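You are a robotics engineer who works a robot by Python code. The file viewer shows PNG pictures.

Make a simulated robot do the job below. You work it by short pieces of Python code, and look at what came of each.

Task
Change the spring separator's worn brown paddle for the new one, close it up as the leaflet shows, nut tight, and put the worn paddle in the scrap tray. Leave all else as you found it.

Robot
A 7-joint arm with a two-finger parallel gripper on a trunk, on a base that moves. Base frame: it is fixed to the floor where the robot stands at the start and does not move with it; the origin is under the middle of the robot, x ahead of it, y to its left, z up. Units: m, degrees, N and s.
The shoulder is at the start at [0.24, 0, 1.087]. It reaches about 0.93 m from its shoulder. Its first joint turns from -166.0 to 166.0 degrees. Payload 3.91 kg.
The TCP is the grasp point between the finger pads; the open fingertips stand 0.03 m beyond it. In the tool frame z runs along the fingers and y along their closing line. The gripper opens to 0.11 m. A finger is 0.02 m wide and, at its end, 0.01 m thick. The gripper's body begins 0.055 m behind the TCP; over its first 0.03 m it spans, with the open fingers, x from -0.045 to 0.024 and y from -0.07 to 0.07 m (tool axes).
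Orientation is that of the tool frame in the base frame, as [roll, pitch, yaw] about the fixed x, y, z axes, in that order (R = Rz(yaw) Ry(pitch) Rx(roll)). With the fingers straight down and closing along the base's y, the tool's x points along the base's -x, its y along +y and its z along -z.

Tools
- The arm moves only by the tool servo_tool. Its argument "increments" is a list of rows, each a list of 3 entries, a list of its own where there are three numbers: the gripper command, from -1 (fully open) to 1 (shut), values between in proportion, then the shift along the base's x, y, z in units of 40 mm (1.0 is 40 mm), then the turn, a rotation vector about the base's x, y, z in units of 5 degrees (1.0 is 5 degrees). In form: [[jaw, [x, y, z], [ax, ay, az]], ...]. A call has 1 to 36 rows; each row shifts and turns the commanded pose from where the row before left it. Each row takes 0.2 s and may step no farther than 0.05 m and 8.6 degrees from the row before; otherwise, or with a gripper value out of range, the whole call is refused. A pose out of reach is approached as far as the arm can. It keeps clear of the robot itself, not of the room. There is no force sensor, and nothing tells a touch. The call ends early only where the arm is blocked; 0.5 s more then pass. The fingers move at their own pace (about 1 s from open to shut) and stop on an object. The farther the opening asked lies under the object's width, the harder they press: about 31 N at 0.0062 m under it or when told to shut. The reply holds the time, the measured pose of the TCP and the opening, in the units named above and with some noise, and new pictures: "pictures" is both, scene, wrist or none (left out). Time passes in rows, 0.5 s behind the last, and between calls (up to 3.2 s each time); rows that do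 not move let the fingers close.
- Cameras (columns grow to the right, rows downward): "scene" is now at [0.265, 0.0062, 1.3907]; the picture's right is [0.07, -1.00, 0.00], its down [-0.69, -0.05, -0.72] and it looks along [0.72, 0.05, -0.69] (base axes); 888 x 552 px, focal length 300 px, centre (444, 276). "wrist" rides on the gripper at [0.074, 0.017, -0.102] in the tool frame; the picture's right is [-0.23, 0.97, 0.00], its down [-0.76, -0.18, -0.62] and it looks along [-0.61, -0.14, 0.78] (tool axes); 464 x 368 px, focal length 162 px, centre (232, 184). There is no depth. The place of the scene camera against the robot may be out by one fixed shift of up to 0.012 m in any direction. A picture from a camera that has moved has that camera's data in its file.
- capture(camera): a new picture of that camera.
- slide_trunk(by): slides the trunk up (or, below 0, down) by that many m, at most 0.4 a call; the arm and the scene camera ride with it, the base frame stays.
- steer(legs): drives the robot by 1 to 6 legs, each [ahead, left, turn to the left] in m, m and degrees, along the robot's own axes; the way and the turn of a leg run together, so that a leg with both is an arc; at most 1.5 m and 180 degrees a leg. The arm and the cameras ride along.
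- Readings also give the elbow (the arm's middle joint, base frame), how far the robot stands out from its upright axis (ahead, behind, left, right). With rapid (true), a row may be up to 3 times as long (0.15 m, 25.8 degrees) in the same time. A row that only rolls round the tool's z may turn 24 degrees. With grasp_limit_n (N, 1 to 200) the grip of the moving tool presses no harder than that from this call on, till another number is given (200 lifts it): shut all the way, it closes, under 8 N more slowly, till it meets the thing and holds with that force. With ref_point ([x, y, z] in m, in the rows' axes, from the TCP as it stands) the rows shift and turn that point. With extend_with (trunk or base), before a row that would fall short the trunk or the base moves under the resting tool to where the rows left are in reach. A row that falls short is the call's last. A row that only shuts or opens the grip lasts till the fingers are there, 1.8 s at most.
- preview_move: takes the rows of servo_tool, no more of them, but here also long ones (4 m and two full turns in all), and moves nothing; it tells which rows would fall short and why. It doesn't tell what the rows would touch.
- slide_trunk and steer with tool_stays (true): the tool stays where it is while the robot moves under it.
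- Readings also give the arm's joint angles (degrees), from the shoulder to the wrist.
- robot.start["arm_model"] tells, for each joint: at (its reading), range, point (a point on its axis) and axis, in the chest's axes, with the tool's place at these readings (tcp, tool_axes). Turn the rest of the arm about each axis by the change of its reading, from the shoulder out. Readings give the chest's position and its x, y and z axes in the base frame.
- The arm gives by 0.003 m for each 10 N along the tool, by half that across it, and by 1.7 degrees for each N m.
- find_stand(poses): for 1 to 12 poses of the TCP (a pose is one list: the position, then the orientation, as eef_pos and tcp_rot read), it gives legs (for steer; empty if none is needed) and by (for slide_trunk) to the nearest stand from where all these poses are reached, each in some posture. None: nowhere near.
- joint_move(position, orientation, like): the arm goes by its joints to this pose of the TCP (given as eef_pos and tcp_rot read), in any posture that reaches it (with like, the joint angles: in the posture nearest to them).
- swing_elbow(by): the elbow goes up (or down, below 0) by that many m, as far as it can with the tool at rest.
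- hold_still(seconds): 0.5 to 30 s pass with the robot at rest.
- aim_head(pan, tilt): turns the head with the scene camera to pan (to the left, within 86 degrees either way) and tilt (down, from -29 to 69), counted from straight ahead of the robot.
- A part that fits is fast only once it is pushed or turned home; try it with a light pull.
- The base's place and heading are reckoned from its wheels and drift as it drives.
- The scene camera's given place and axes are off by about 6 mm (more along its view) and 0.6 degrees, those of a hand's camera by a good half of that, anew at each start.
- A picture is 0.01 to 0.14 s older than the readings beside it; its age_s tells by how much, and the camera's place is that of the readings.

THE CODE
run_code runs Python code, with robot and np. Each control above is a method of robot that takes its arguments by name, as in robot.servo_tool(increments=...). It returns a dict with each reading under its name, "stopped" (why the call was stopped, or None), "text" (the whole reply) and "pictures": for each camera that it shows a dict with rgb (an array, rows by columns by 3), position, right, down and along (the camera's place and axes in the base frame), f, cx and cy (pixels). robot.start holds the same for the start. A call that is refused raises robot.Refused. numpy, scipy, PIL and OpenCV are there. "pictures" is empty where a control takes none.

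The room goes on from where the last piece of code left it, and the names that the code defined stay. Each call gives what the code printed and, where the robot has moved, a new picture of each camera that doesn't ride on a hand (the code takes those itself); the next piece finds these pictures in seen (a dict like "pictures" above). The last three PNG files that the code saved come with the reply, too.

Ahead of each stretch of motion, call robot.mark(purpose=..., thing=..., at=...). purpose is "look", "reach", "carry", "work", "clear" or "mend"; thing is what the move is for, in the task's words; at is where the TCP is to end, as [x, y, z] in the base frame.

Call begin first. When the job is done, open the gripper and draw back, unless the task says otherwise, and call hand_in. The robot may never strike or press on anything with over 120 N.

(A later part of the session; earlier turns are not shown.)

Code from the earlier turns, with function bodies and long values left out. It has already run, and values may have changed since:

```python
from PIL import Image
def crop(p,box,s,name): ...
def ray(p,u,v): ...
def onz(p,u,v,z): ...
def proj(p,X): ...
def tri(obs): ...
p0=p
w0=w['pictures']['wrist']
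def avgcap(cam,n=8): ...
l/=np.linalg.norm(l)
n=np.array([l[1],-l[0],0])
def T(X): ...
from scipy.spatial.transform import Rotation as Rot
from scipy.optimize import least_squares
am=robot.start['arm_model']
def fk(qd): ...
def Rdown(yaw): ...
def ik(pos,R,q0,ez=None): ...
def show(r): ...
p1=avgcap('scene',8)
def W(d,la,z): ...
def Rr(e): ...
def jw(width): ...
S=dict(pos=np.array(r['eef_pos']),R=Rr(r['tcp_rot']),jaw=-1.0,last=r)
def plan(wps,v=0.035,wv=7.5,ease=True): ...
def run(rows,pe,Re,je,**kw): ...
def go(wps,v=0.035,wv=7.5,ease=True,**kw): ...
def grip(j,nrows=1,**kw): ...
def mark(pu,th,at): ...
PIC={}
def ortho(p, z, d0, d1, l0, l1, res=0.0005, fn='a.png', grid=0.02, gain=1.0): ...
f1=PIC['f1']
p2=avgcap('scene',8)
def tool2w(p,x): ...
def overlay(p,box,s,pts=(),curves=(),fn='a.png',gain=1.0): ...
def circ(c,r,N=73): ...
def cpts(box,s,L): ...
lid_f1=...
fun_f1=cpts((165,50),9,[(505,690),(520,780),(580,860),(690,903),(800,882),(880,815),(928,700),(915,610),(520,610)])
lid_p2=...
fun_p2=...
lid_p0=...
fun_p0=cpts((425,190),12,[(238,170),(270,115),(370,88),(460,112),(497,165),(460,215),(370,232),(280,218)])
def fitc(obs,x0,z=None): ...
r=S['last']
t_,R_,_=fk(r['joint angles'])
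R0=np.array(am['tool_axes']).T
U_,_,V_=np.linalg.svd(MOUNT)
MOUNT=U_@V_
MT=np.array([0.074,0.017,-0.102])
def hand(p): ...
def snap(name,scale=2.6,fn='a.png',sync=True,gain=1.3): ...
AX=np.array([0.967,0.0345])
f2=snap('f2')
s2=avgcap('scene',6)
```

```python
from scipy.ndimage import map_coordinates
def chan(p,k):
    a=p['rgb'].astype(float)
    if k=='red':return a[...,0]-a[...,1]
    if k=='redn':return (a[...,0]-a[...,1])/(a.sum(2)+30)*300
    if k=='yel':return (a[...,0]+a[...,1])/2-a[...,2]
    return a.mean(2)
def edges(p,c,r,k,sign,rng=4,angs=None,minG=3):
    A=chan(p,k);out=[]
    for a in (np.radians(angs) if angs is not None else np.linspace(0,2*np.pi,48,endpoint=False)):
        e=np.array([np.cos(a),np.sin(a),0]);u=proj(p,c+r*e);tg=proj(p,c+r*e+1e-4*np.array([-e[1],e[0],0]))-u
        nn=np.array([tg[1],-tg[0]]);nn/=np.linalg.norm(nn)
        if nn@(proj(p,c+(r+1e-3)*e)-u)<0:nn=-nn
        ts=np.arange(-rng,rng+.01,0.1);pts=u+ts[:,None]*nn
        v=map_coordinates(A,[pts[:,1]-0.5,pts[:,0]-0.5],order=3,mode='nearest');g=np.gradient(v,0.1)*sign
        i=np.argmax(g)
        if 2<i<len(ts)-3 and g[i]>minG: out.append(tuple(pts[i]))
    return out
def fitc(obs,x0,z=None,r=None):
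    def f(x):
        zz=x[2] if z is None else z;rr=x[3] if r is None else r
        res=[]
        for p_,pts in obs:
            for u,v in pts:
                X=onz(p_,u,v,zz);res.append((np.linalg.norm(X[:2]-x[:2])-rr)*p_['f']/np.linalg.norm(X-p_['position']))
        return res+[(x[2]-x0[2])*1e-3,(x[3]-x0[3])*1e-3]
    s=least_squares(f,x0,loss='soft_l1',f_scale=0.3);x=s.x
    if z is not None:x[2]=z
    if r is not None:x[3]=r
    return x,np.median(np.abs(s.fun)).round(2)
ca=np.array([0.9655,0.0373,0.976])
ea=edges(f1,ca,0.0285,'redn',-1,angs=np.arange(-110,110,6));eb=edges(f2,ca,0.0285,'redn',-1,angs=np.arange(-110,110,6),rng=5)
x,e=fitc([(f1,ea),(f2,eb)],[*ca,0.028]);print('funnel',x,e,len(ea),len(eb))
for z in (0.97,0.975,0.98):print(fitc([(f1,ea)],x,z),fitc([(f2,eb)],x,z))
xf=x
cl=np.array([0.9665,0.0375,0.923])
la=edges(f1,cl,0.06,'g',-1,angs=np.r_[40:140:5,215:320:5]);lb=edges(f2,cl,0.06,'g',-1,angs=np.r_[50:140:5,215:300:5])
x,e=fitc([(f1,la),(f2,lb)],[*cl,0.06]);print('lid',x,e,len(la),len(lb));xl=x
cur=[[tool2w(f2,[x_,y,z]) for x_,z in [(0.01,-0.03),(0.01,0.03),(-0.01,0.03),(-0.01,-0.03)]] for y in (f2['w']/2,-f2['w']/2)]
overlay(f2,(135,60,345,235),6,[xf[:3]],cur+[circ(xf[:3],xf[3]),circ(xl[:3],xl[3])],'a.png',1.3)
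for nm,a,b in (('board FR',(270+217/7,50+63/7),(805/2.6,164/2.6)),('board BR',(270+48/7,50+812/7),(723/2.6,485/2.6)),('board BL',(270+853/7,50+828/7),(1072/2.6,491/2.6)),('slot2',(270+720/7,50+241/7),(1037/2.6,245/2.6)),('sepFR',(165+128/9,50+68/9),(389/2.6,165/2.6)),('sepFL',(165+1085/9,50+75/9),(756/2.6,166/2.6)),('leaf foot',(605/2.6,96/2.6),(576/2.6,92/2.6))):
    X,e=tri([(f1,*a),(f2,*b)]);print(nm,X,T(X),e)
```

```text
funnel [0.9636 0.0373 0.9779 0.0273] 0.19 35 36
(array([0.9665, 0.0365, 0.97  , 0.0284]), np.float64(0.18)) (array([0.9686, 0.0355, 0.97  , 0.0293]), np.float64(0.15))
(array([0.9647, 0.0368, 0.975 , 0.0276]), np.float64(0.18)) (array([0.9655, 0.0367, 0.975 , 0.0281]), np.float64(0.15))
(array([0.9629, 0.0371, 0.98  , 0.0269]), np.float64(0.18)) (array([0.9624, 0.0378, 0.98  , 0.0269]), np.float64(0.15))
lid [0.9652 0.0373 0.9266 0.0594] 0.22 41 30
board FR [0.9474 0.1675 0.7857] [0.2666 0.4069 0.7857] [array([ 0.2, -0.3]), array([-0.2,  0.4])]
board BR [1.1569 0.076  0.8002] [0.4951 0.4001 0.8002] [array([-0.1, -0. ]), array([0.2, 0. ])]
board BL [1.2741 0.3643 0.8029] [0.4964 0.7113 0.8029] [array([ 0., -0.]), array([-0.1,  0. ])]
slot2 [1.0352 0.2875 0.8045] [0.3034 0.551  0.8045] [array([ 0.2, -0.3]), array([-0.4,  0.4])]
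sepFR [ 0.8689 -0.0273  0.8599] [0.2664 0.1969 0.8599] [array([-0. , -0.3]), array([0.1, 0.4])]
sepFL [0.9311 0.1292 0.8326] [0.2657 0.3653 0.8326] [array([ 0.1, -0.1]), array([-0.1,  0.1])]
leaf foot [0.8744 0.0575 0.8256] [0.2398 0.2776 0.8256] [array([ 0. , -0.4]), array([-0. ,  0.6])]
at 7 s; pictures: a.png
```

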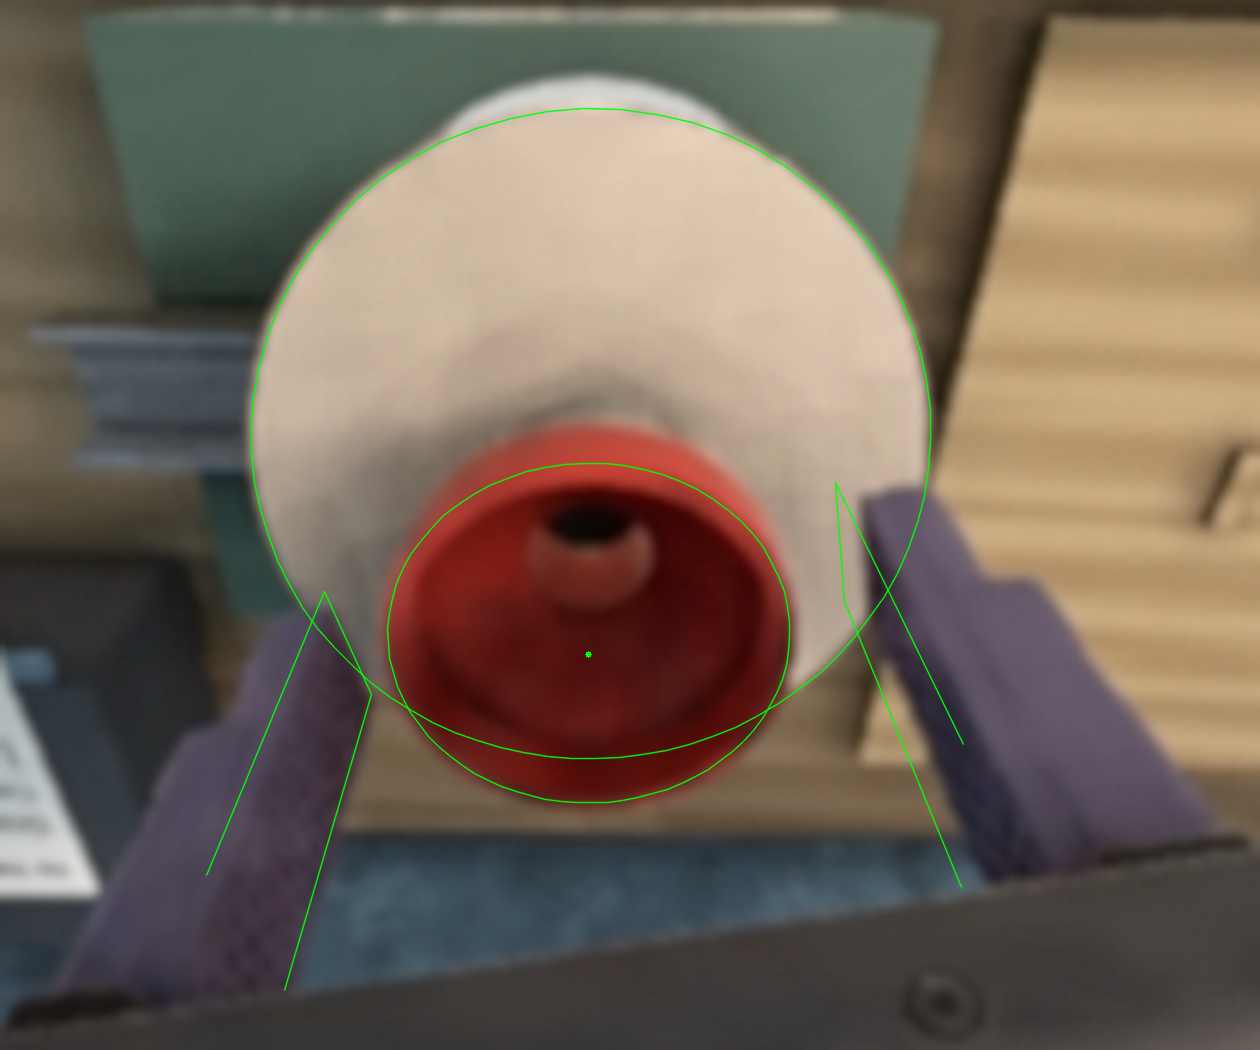

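```python
mark('reach','funnel',S['pos']+[-0.0015,-0.0015,0])
go([(S['pos']+[-0.0015,-0.0015,0],None,jw(0.064))],grasp_limit_n=22)
grip(1)
f3=snap('f3',fn=None,sync=False)
FUN_HOME=S['pos'].copy()
mark('carry','funnel',S['pos']+[0,0,0.045])
go([(S['pos']+[0,0,0.012],None,None),(S['pos']+[0,0,0.045],None,None)],v=0.01)
f4=snap('f4',sync=False);s4=avgcap('scene',6);crop(s4,(325,210,440,360),7,'b.png')
```

```text
t 8.3 stop None pos [0.9643, 0.0343, 0.9881] err mm [ 0.2 -0.2 -0. ] rot [-179.9, 0.2, 171.9] err [-0.1 -0.2 -0.1] w 0.064 q [-70.9, 99.5, 92.8, 99.2, 81.1, 85.7, 138.7] elbow [-0.001  0.424  1.215] chest z 1.1566
t 9.1 stop None pos [0.9643, 0.0344, 0.9881] err mm [ 0.2 -0.1 -0. ] rot [-179.9, 0.2, 172.0] err [-0.1 -0.2 -0. ] w 0.0537 q [-70.9, 99.5, 92.8, 99.2, 81.1, 85.7, 138.7] elbow [-0.001  0.424  1.215] chest z 1.1566
f3 hand [0.9644 0.034  0.9882] [-179.98    0.09  171.98] hand-cmd mm [ 0.3 -0.5  0.1] T [0.3321 0.2894 0.9882]
t 10.6 stop None pos [0.9641, 0.0325, 1.0337] err mm [ 0.  -2.   0.6] rot [-179.9, 0.3, 171.9] err [-0.1 -0.3 -0.1] w 0.0536 q [-71.1, 102.7, 88.9, 98.3, 77.4, 89.1, 139.2] elbow [-0.008  0.421  1.236] chest z 1.1566
f4 hand [0.9632 0.0328 1.0334] [-179.98    0.23  171.94] hand-cmd mm [-0.9 -1.7  0.3] T [0.3315 0.2878 1.0334]
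at 11 s; pictures: scene, a.png, b.png
```

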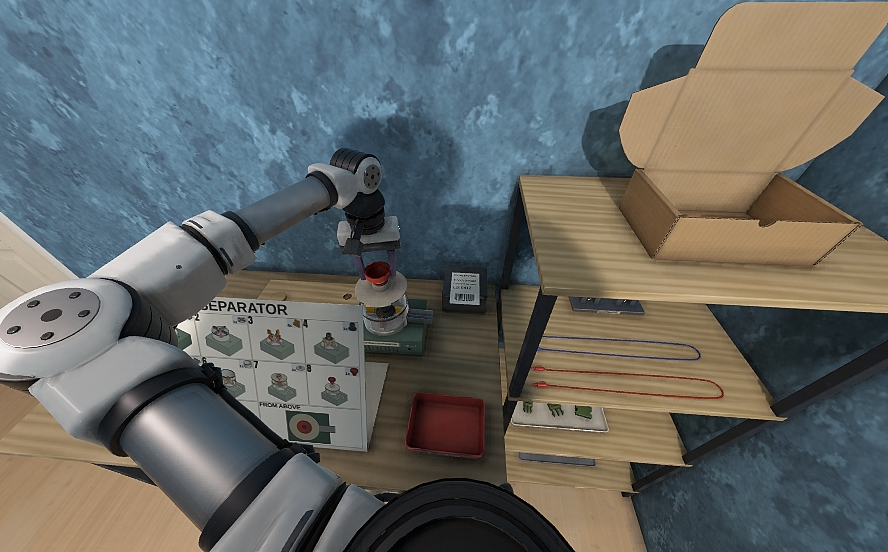

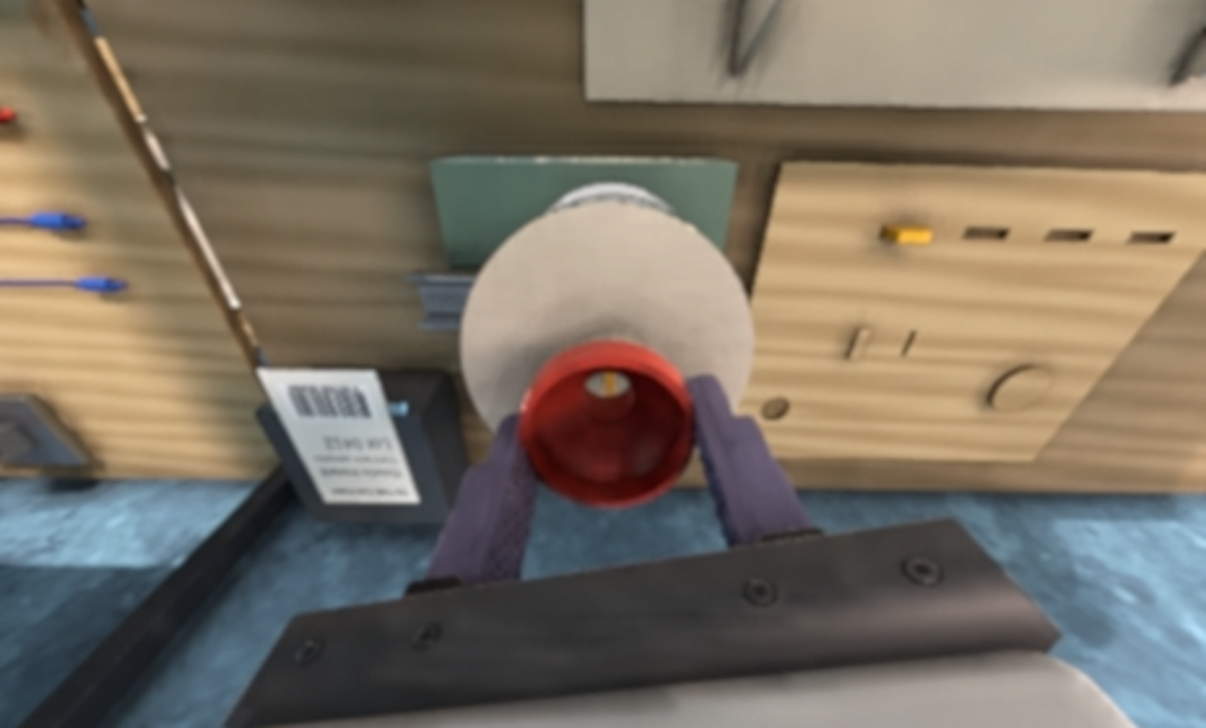

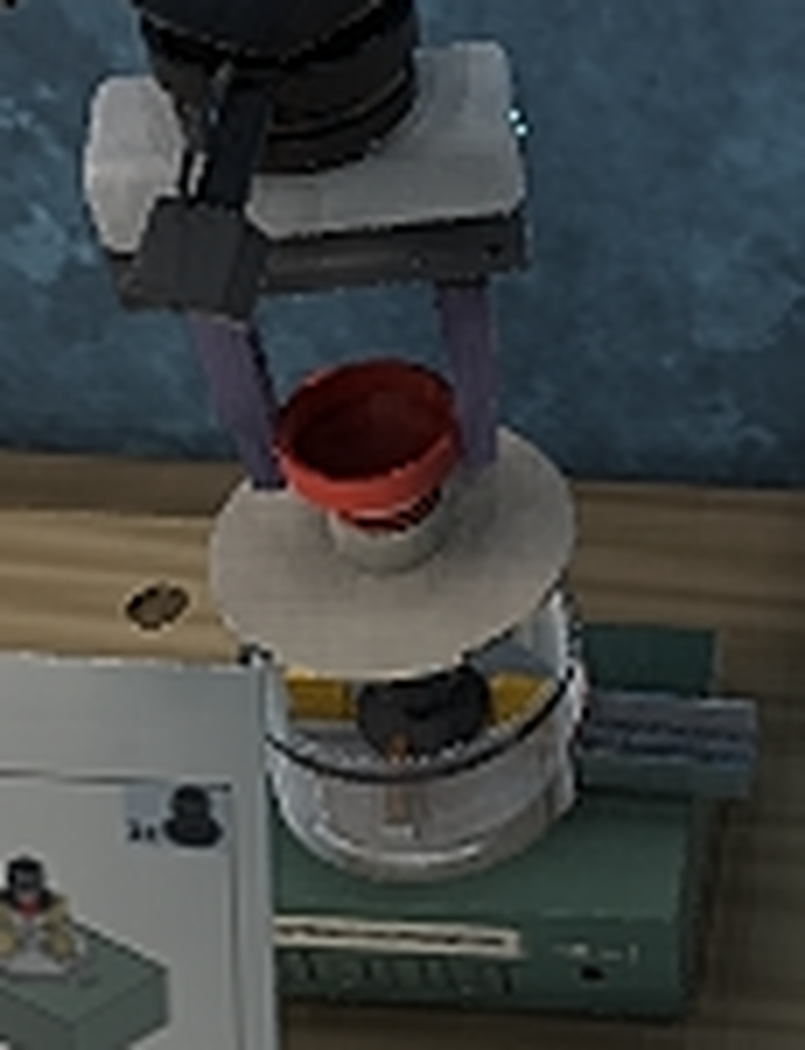

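```python
ax=np.array([0.9645,0.0372])
def axis_fit(p,pts,ax,z0,r0):
    def f(x): return [(np.linalg.norm(onz(p,u,v,x[0])[:2]-ax)-x[1])*1000 for u,v in pts]
    s=least_squares(f,[z0,r0]);return s.x,s.fun.round(1)
crop(f4,(195,125,275,200),14,'a.png');crop(f2,(195,125,275,200),14,'b.png')
print(axis_fit(f2,cpts((135,60),6,[(528,555),(655,555),(590,608),(545,590),(640,588)]),ax,0.95,0.01))
print(axis_fit(f2,cpts((135,60),6,[(545,522),(630,522),(588,545),(560,538),(615,538)]),ax,0.93,0.008))
print(axis_fit(f1,cpts((165,50),9,[(650,620),(755,612),(700,660),(668,650),(735,645)]),ax,0.93,0.008))
crop(s4,(350,255,420,340),14,'c.png')
```

```text
(array([0.947 , 0.0103]), array([-0.4,  0.4, -0. , -0.3,  0.4]))
(array([0.9276, 0.0087]), array([ 0.1, -0.2, -0.1,  0.1,  0. ]))
(array([0.9346, 0.0081]), array([-0.6,  1. , -0.2, -0.4,  0.2]))
at 11 s; pictures: a.png, b.png, c.png
```

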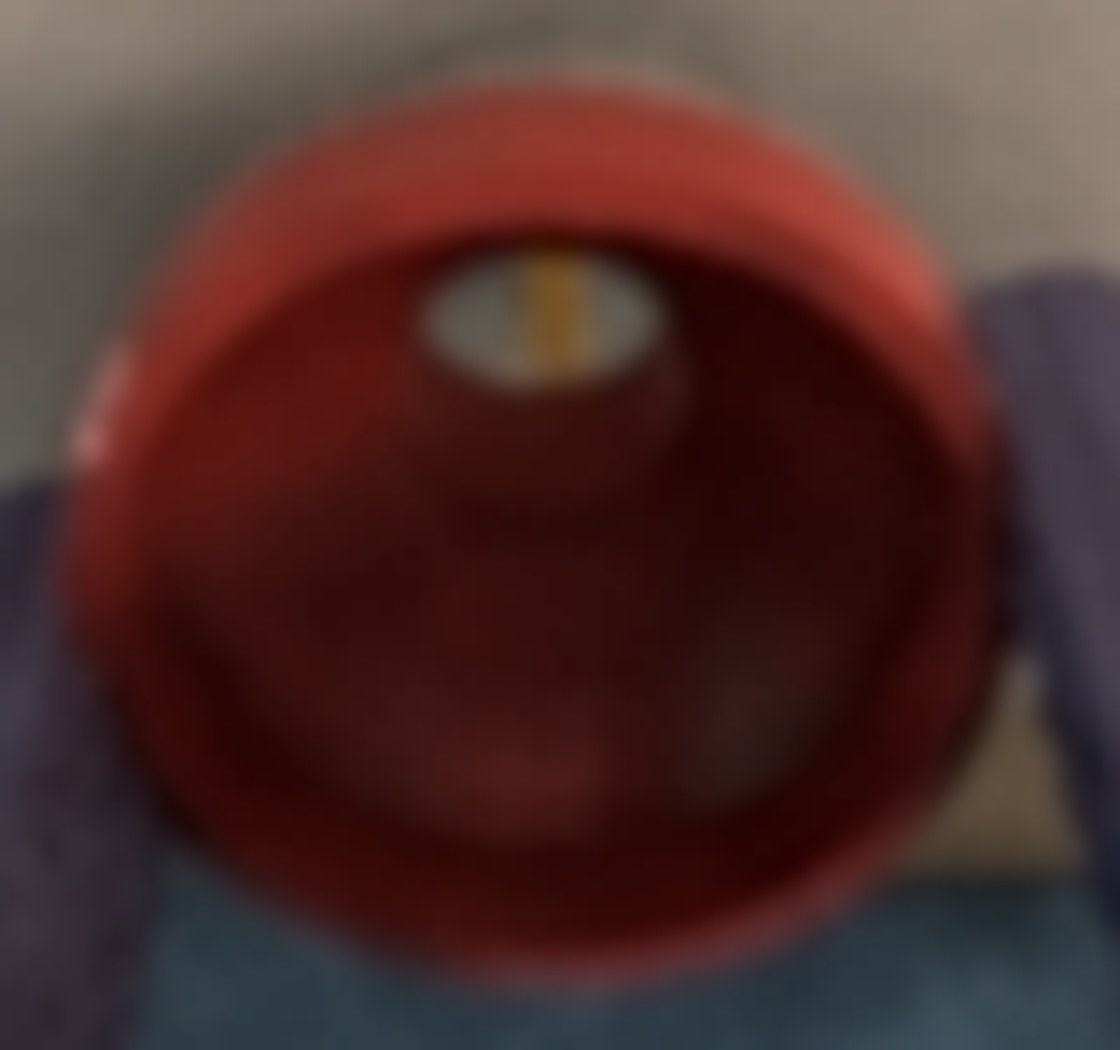

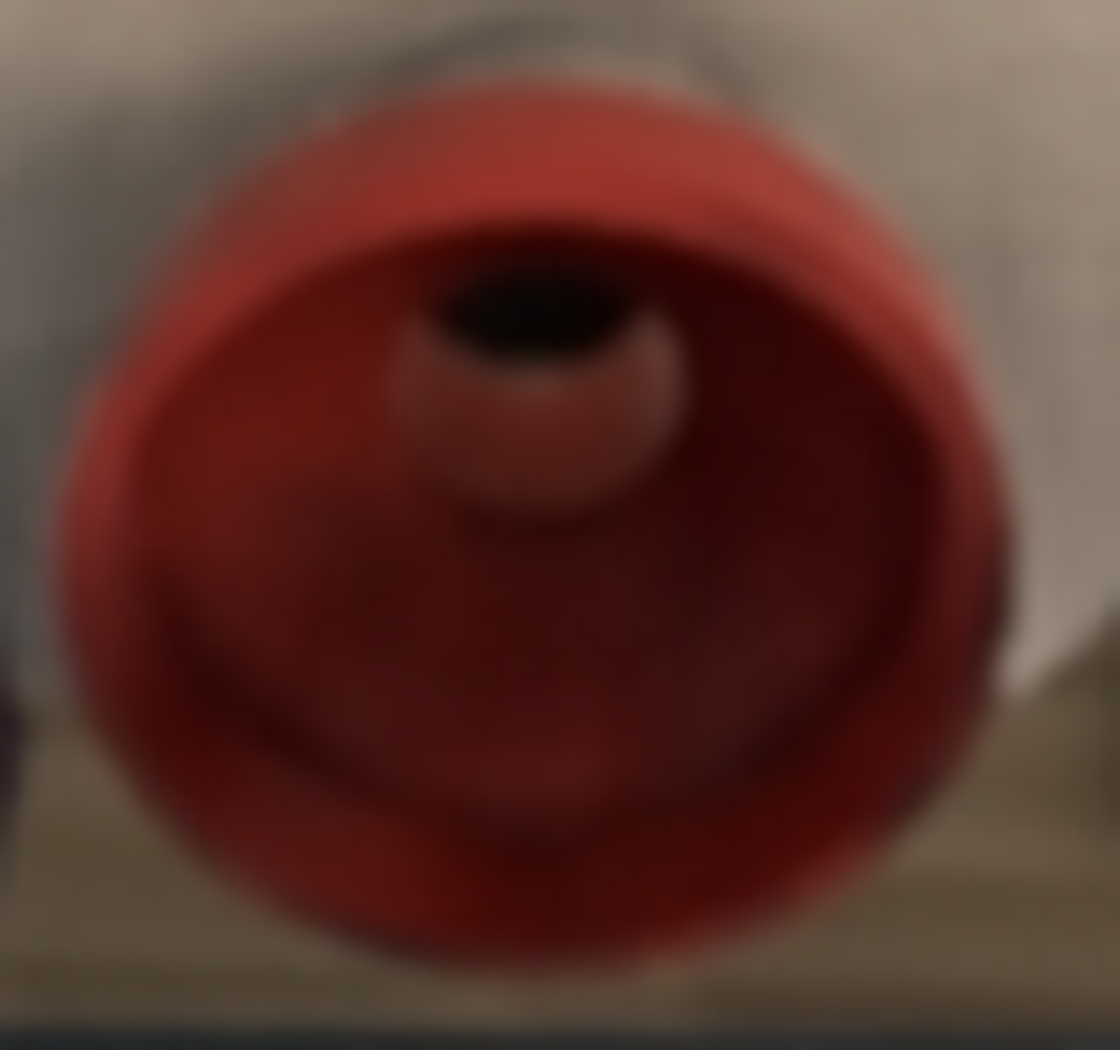

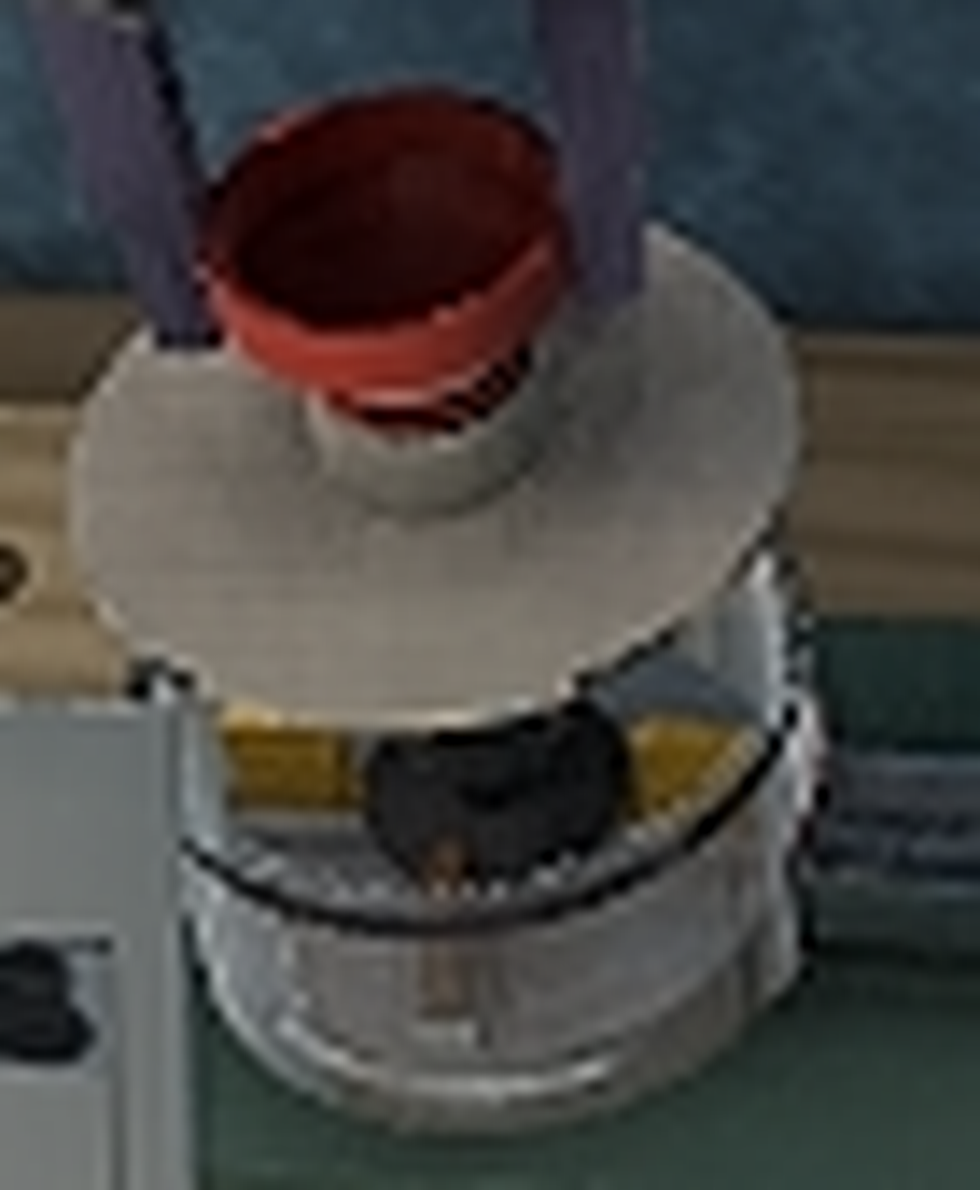

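```python
LIDP=W(0.328,0.085,0.85)
wps=[(W(0.331,0.175,1.028),None,None),(W(0.328,0.092,0.975),None,None),(W(0.328,0.085,0.888),None,None)]
print(robot.preview_move(increments=plan(wps)[0])['text'])
mark('carry','lid with funnel',LIDP)
go(wps,v=0.03)
f5=snap('f5',sync=False);s5=avgcap('scene',6);crop(s5,(345,250,505,380),7,'b.png')
```

```text
every row is in reach
t 13.4 stop None pos [0.8805, -0.1524, 0.8906] err mm [-3.9  1.7  2.6] rot [179.8, -0.2, 171.8] err [ 0.2  0.2 -0.2] w 0.0525 q [-50.4, 95.1, 103.2, 107.6, 88.8, 76.1, 110.1] elbow [0.101 0.352 1.18 ] chest z 1.1587
f5 hand [ 0.8808 -0.1514  0.8895] [179.81  -0.2  171.91] hand-cmd mm [-3.6  2.8  1.5] T [0.3236 0.0862 0.8895]
at 13 s; pictures: scene, a.png, b.png
```

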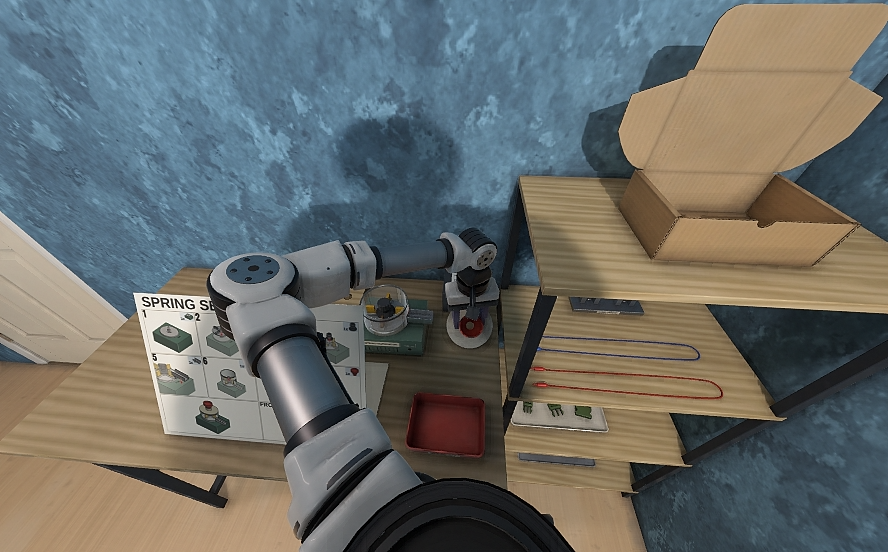

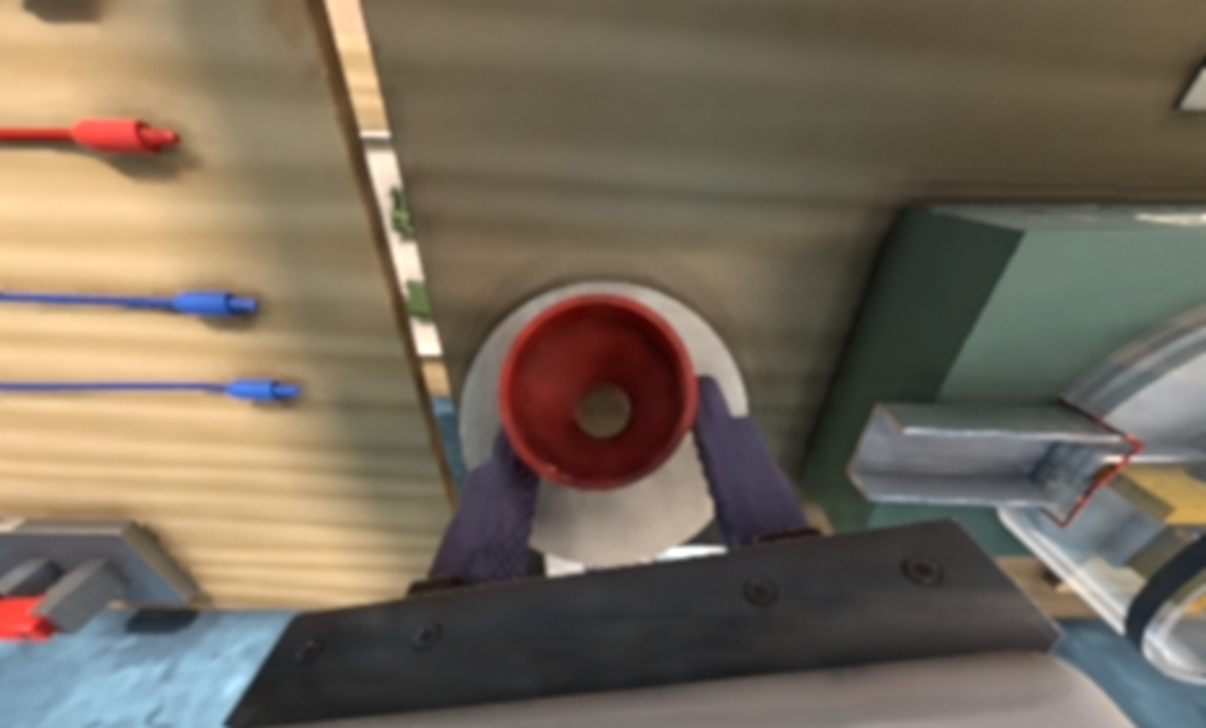

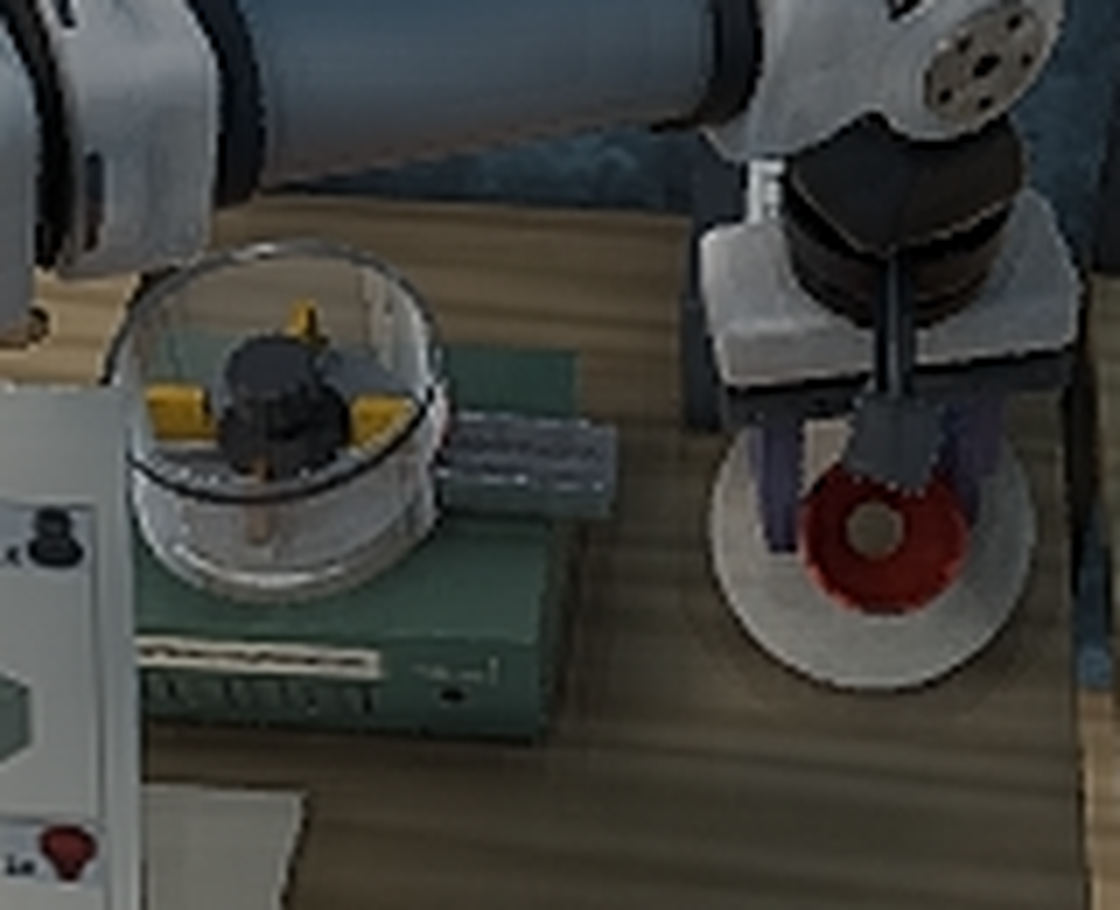

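```python
L1=dict(FR=(299,341),FL=(411,344));L2=dict(FR=(200,402),FL=(336,404),BR=(283,543),BL=(394,546));L4=dict(FR=(256,367),FL=(377,370),BR=(323,502),BL=(421,504))
Ls=dict(FR=(300+1080/6,260+269/6),FL=(300+898/6,260+262/6),BR=(300+1078/6,260+81/6),BL=(300+912/6,260+71/6))
for k in L2:
    ob=[(f2,*np.array(L2[k])/2.6),(f4,*np.array(L4[k])/2.6)]+([(f1,*np.array(L1[k])/2.6)] if k in L1 else [])
    X,e=tri(ob);X2,e2=tri(ob+[(p1,Ls[k][0]-3.8,Ls[k][1])]);print(k,T(X),T(X2),e2)
print('sep bottom FR',[ (T(a),b) for a,b in [tri([(f5,905/2.6,207/2.6),(p1,423-3.5,355.3)])]])
print('sep top FR',[ (T(a),b) for a,b in [tri([(f5,1024/2.6,231/2.6),(f2,389/2.6,165/2.6),(f1,165+128/9,50+68/9)])]])
print('leaf foot',[ (T(a),b) for a,b in [tri([(f5,1178/2.6,110/2.6),(f2,576/2.6,92/2.6),(f1,605/2.6,96/2.6)])]])
a=np.hstack([np.array(Image.fromarray(x['rgb']).crop((430,240,510,360)).resize((640,960),Image.BICUBIC)) for x in (s4,s5)]);Image.fromarray(np.clip(a*1.8,0,255).astype(np.uint8)).save('a.png')
overlay(f5,(160,90,320,240),7,fn='b.png',gain=1.3)
overlay(f2,(60,130,200,230),8,fn='c.png',gain=1.6);
```

```text
FR [0.3762 0.0593 0.8723] [0.3766 0.0599 0.8746] [array([-0.8,  0.6]), array([0.2, 1.6]), array([-0.4,  0.3]), array([-0.7,  1.6])]
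FL [0.3749 0.141  0.8771] [0.3779 0.1378 0.8731] [array([0.3, 0.6]), array([-0.1,  1.2]), array([-1., -0.]), array([-0.7,  1.2])]
BR [0.4831 0.0653 0.8842] [0.4903 0.0591 0.8791] [array([0.3, 0.7]), array([-0.5,  0.8]), array([-0.1,  1.1])]
BL [0.4834 0.1441 0.8856] [0.4945 0.1374 0.8766] [array([0. , 0.4]), array([-0.3,  1. ]), array([-0.2,  1. ])]
sep bottom FR [(array([0.2641, 0.1931, 0.8126]), [array([-0.3, -0.4]), array([-0.1, -0.2])])]
sep top FR [(array([0.2658, 0.1977, 0.8622]), [array([-0.9,  1.5]), array([-0.1, -0.1]), array([ 0. , -0.7])])]
leaf foot [(array([0.238 , 0.2772, 0.8048]), [array([-1.1,  1.7]), array([ 0.4, -0. ]), array([-0.3, -0.9])])]
at 13 s; pictures: a.png, b.png, c.png
```

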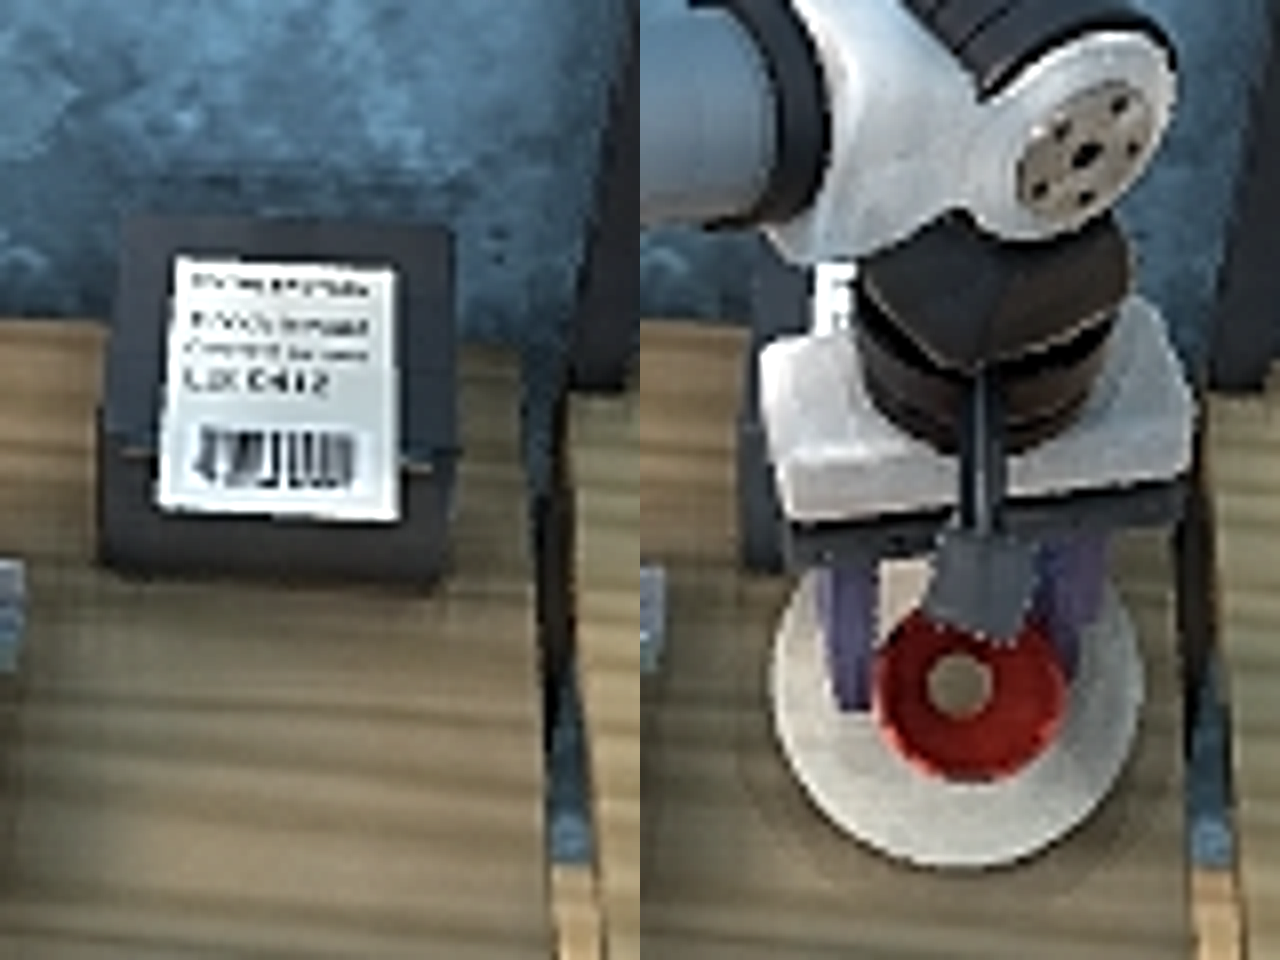

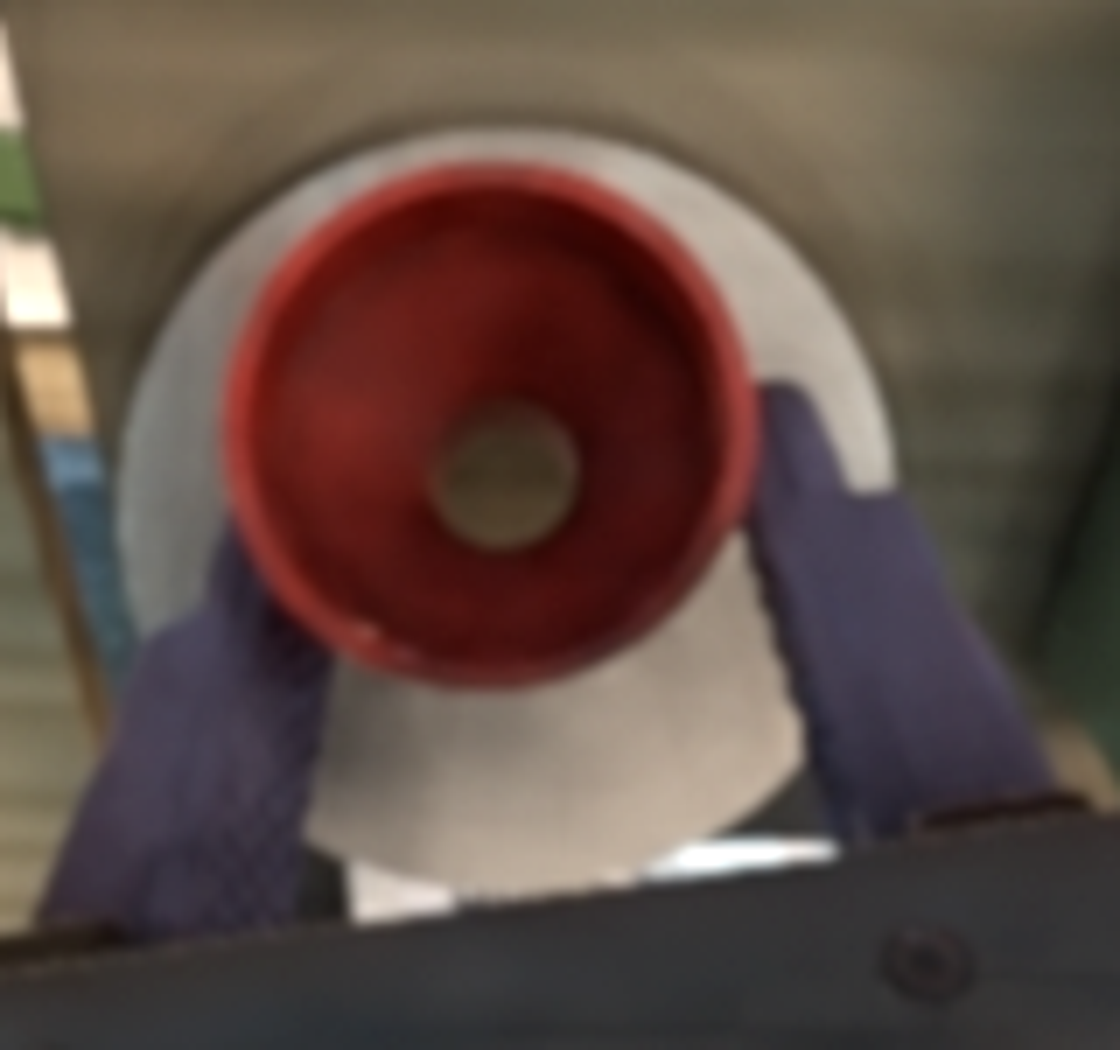

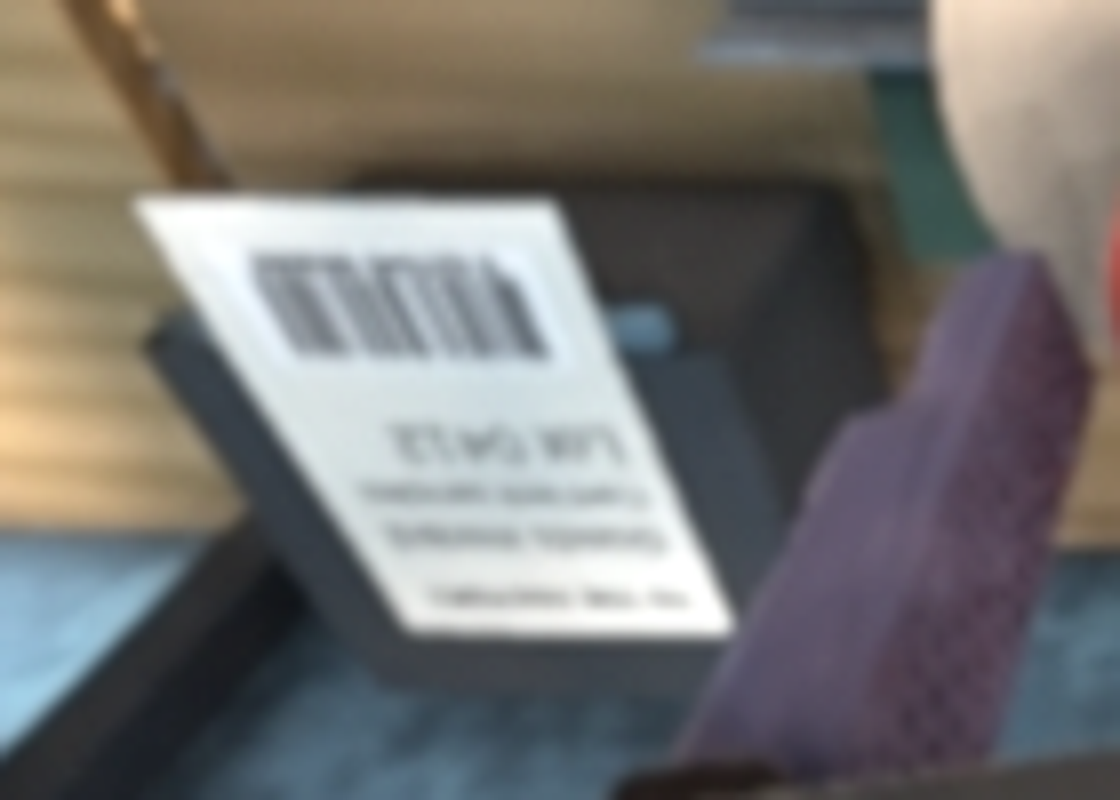

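```python
def circ3(c,nv,r,N=73):
    nv=np.array(nv)/np.linalg.norm(nv);a=np.cross(nv,[0,1,0]);a/=np.linalg.norm(a);b=np.cross(nv,a);t=np.linspace(0,2*np.pi,N)
    return np.array(c)+r*(np.cos(t)[:,None]*a+np.sin(t)[:,None]*b)
def resid3(p,pts,c,nv,r):
    out=[]
    for u,v in pts:
        o,d=ray(p,u,v);X=o+d*((c-o)@nv)/(d@nv);out.append((np.linalg.norm(X-c)-r)*1000)
    return out
fp=cpts((160,90),7,[(222,420),(250,300),(340,205),(490,158),(620,190),(720,285),(758,420),(720,555),(620,650),(480,690),(340,655),(255,560)])
lp=cpts((160,90),7,[(118,500),(150,360),(240,235),(400,140),(520,125),(680,165),(810,270),(892,470),(790,780),(650,870),(520,897),(320,840),(130,620)])
def f(x):
    nv=np.array([x[3],x[4],1.]);nv/=np.linalg.norm(nv);c=x[:3]
    return resid3(f5,fp,c,nv,0.0278)+resid3(f5,lp,c-nv*0.0513,nv,0.0594)
s=least_squares(f,[0.88,-0.15,0.88,-0.4,0.1]);x=s.x;nv=np.array([x[3],x[4],1.]);nv/=np.linalg.norm(nv)
print(s.fun.round(1));cF=x[:3];cL=cF-nv*0.0513
print('funnel rim',T(cF),'in tool',f5['R'].inv().apply(cF-f5['tcp']),'normal',nv@n,nv@l,nv[2],np.degrees(np.arccos(nv[2])))
print('before in tool',f2['R'].inv().apply(xf[:3]-f3['tcp']))
cc=np.array([T(X) for X in circ3(cL,nv,0.0594)]);print('lid centre',T(cL),'low',cc[cc[:,2].argmin()],'high',cc[cc[:,2].argmax()])
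overlay(f5,(160,90,320,240),7,[cF],[circ3(cF,nv,0.0278),circ3(cL,nv,0.0594)],fn='a.png',gain=1.3);
```

```text
[ 0.5  1.   0.7  0.8  0.9  1.   1.   0.8  0.4  0.8  1.5  0.9 -0.3 -0.3
 -0.7 -0.4 -0.4 -0.6 -0.8 -0.8  0.  -0.5 -0.6 -1.9  0.1]
funnel rim [0.3034 0.0836 0.8811] in tool [0.0202 0.0023 0.0085] normal -0.6513199272755151 -0.043419733777310995 0.7575599507976416 40.7504418194679
before in tool [0.0012 0.0031 0.0103]
lid centre [0.3369 0.0859 0.8422] low [0.2919 0.084  0.8035] high [0.3818 0.0877 0.881 ]
at 13 s; pictures: a.png
```

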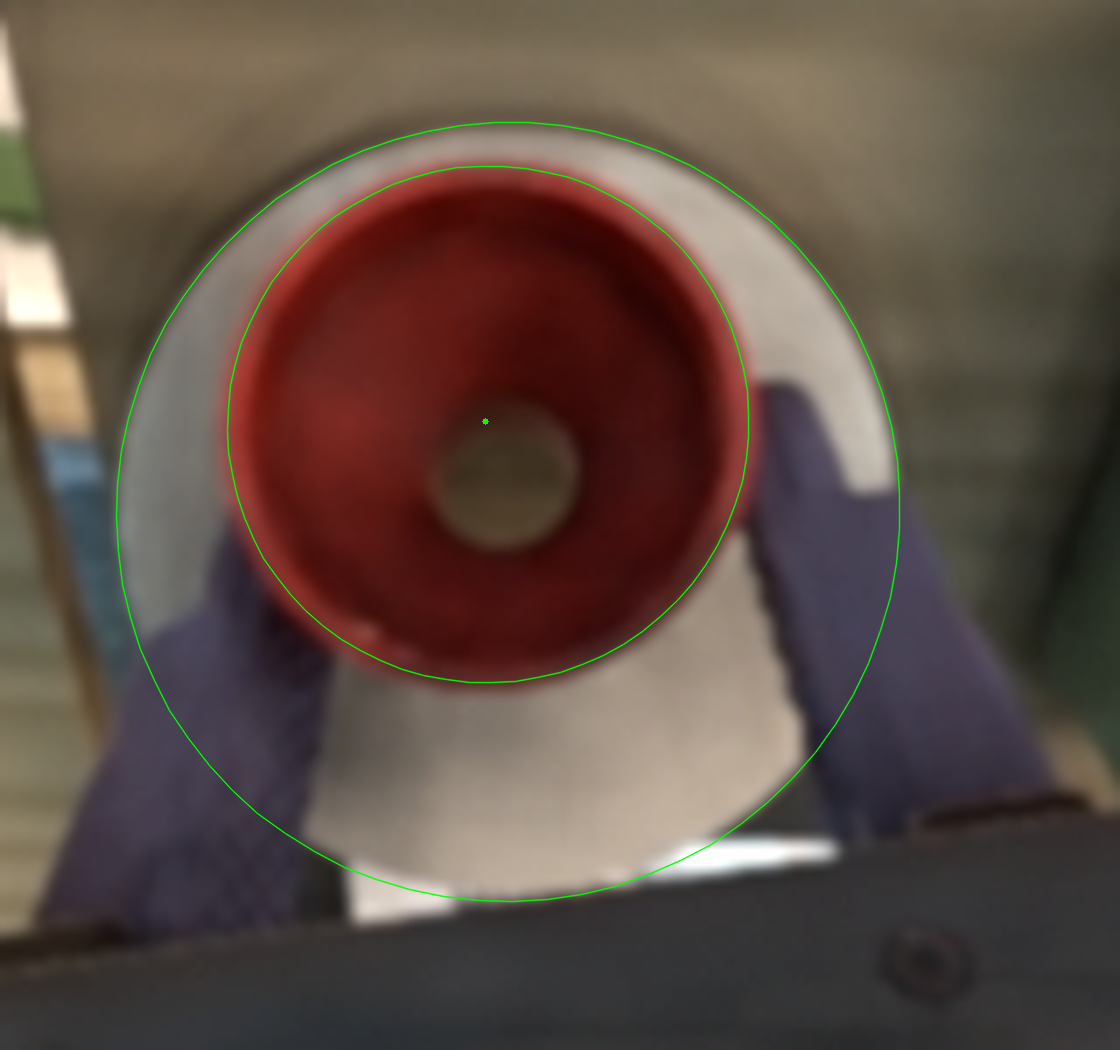

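```python
tg=S['pos']-n*0.058+[0,0,0.014]
mark('mend','lid with funnel',tg)
go([(S['pos']-n*0.012+[0,0,0.009],None,None),(tg,None,None)],v=0.012)
f6=snap('f6',sync=False);s6=avgcap('scene',6);crop(s6,(345,250,505,380),7,'b.png')
```

```text
t 15.1 stop None pos [0.829, -0.1349, 0.903] err mm [-1.6 -2.4  1. ] rot [180.0, 0.2, 171.9] err [-0.  -0.2 -0.1] w 0.0524 q [-55.8, 97.5, 102.4, 119.5, 89.6, 75.5, 103.6] elbow [0.076 0.375 1.195] chest z 1.1566
f6 hand [ 0.8306 -0.133   0.9022] [179.95   0.18 171.94] hand-cmd mm [ 0.1 -0.5  0.2] T [0.2702 0.0846 0.9022]
at 15 s; pictures: scene, a.png, b.png
```

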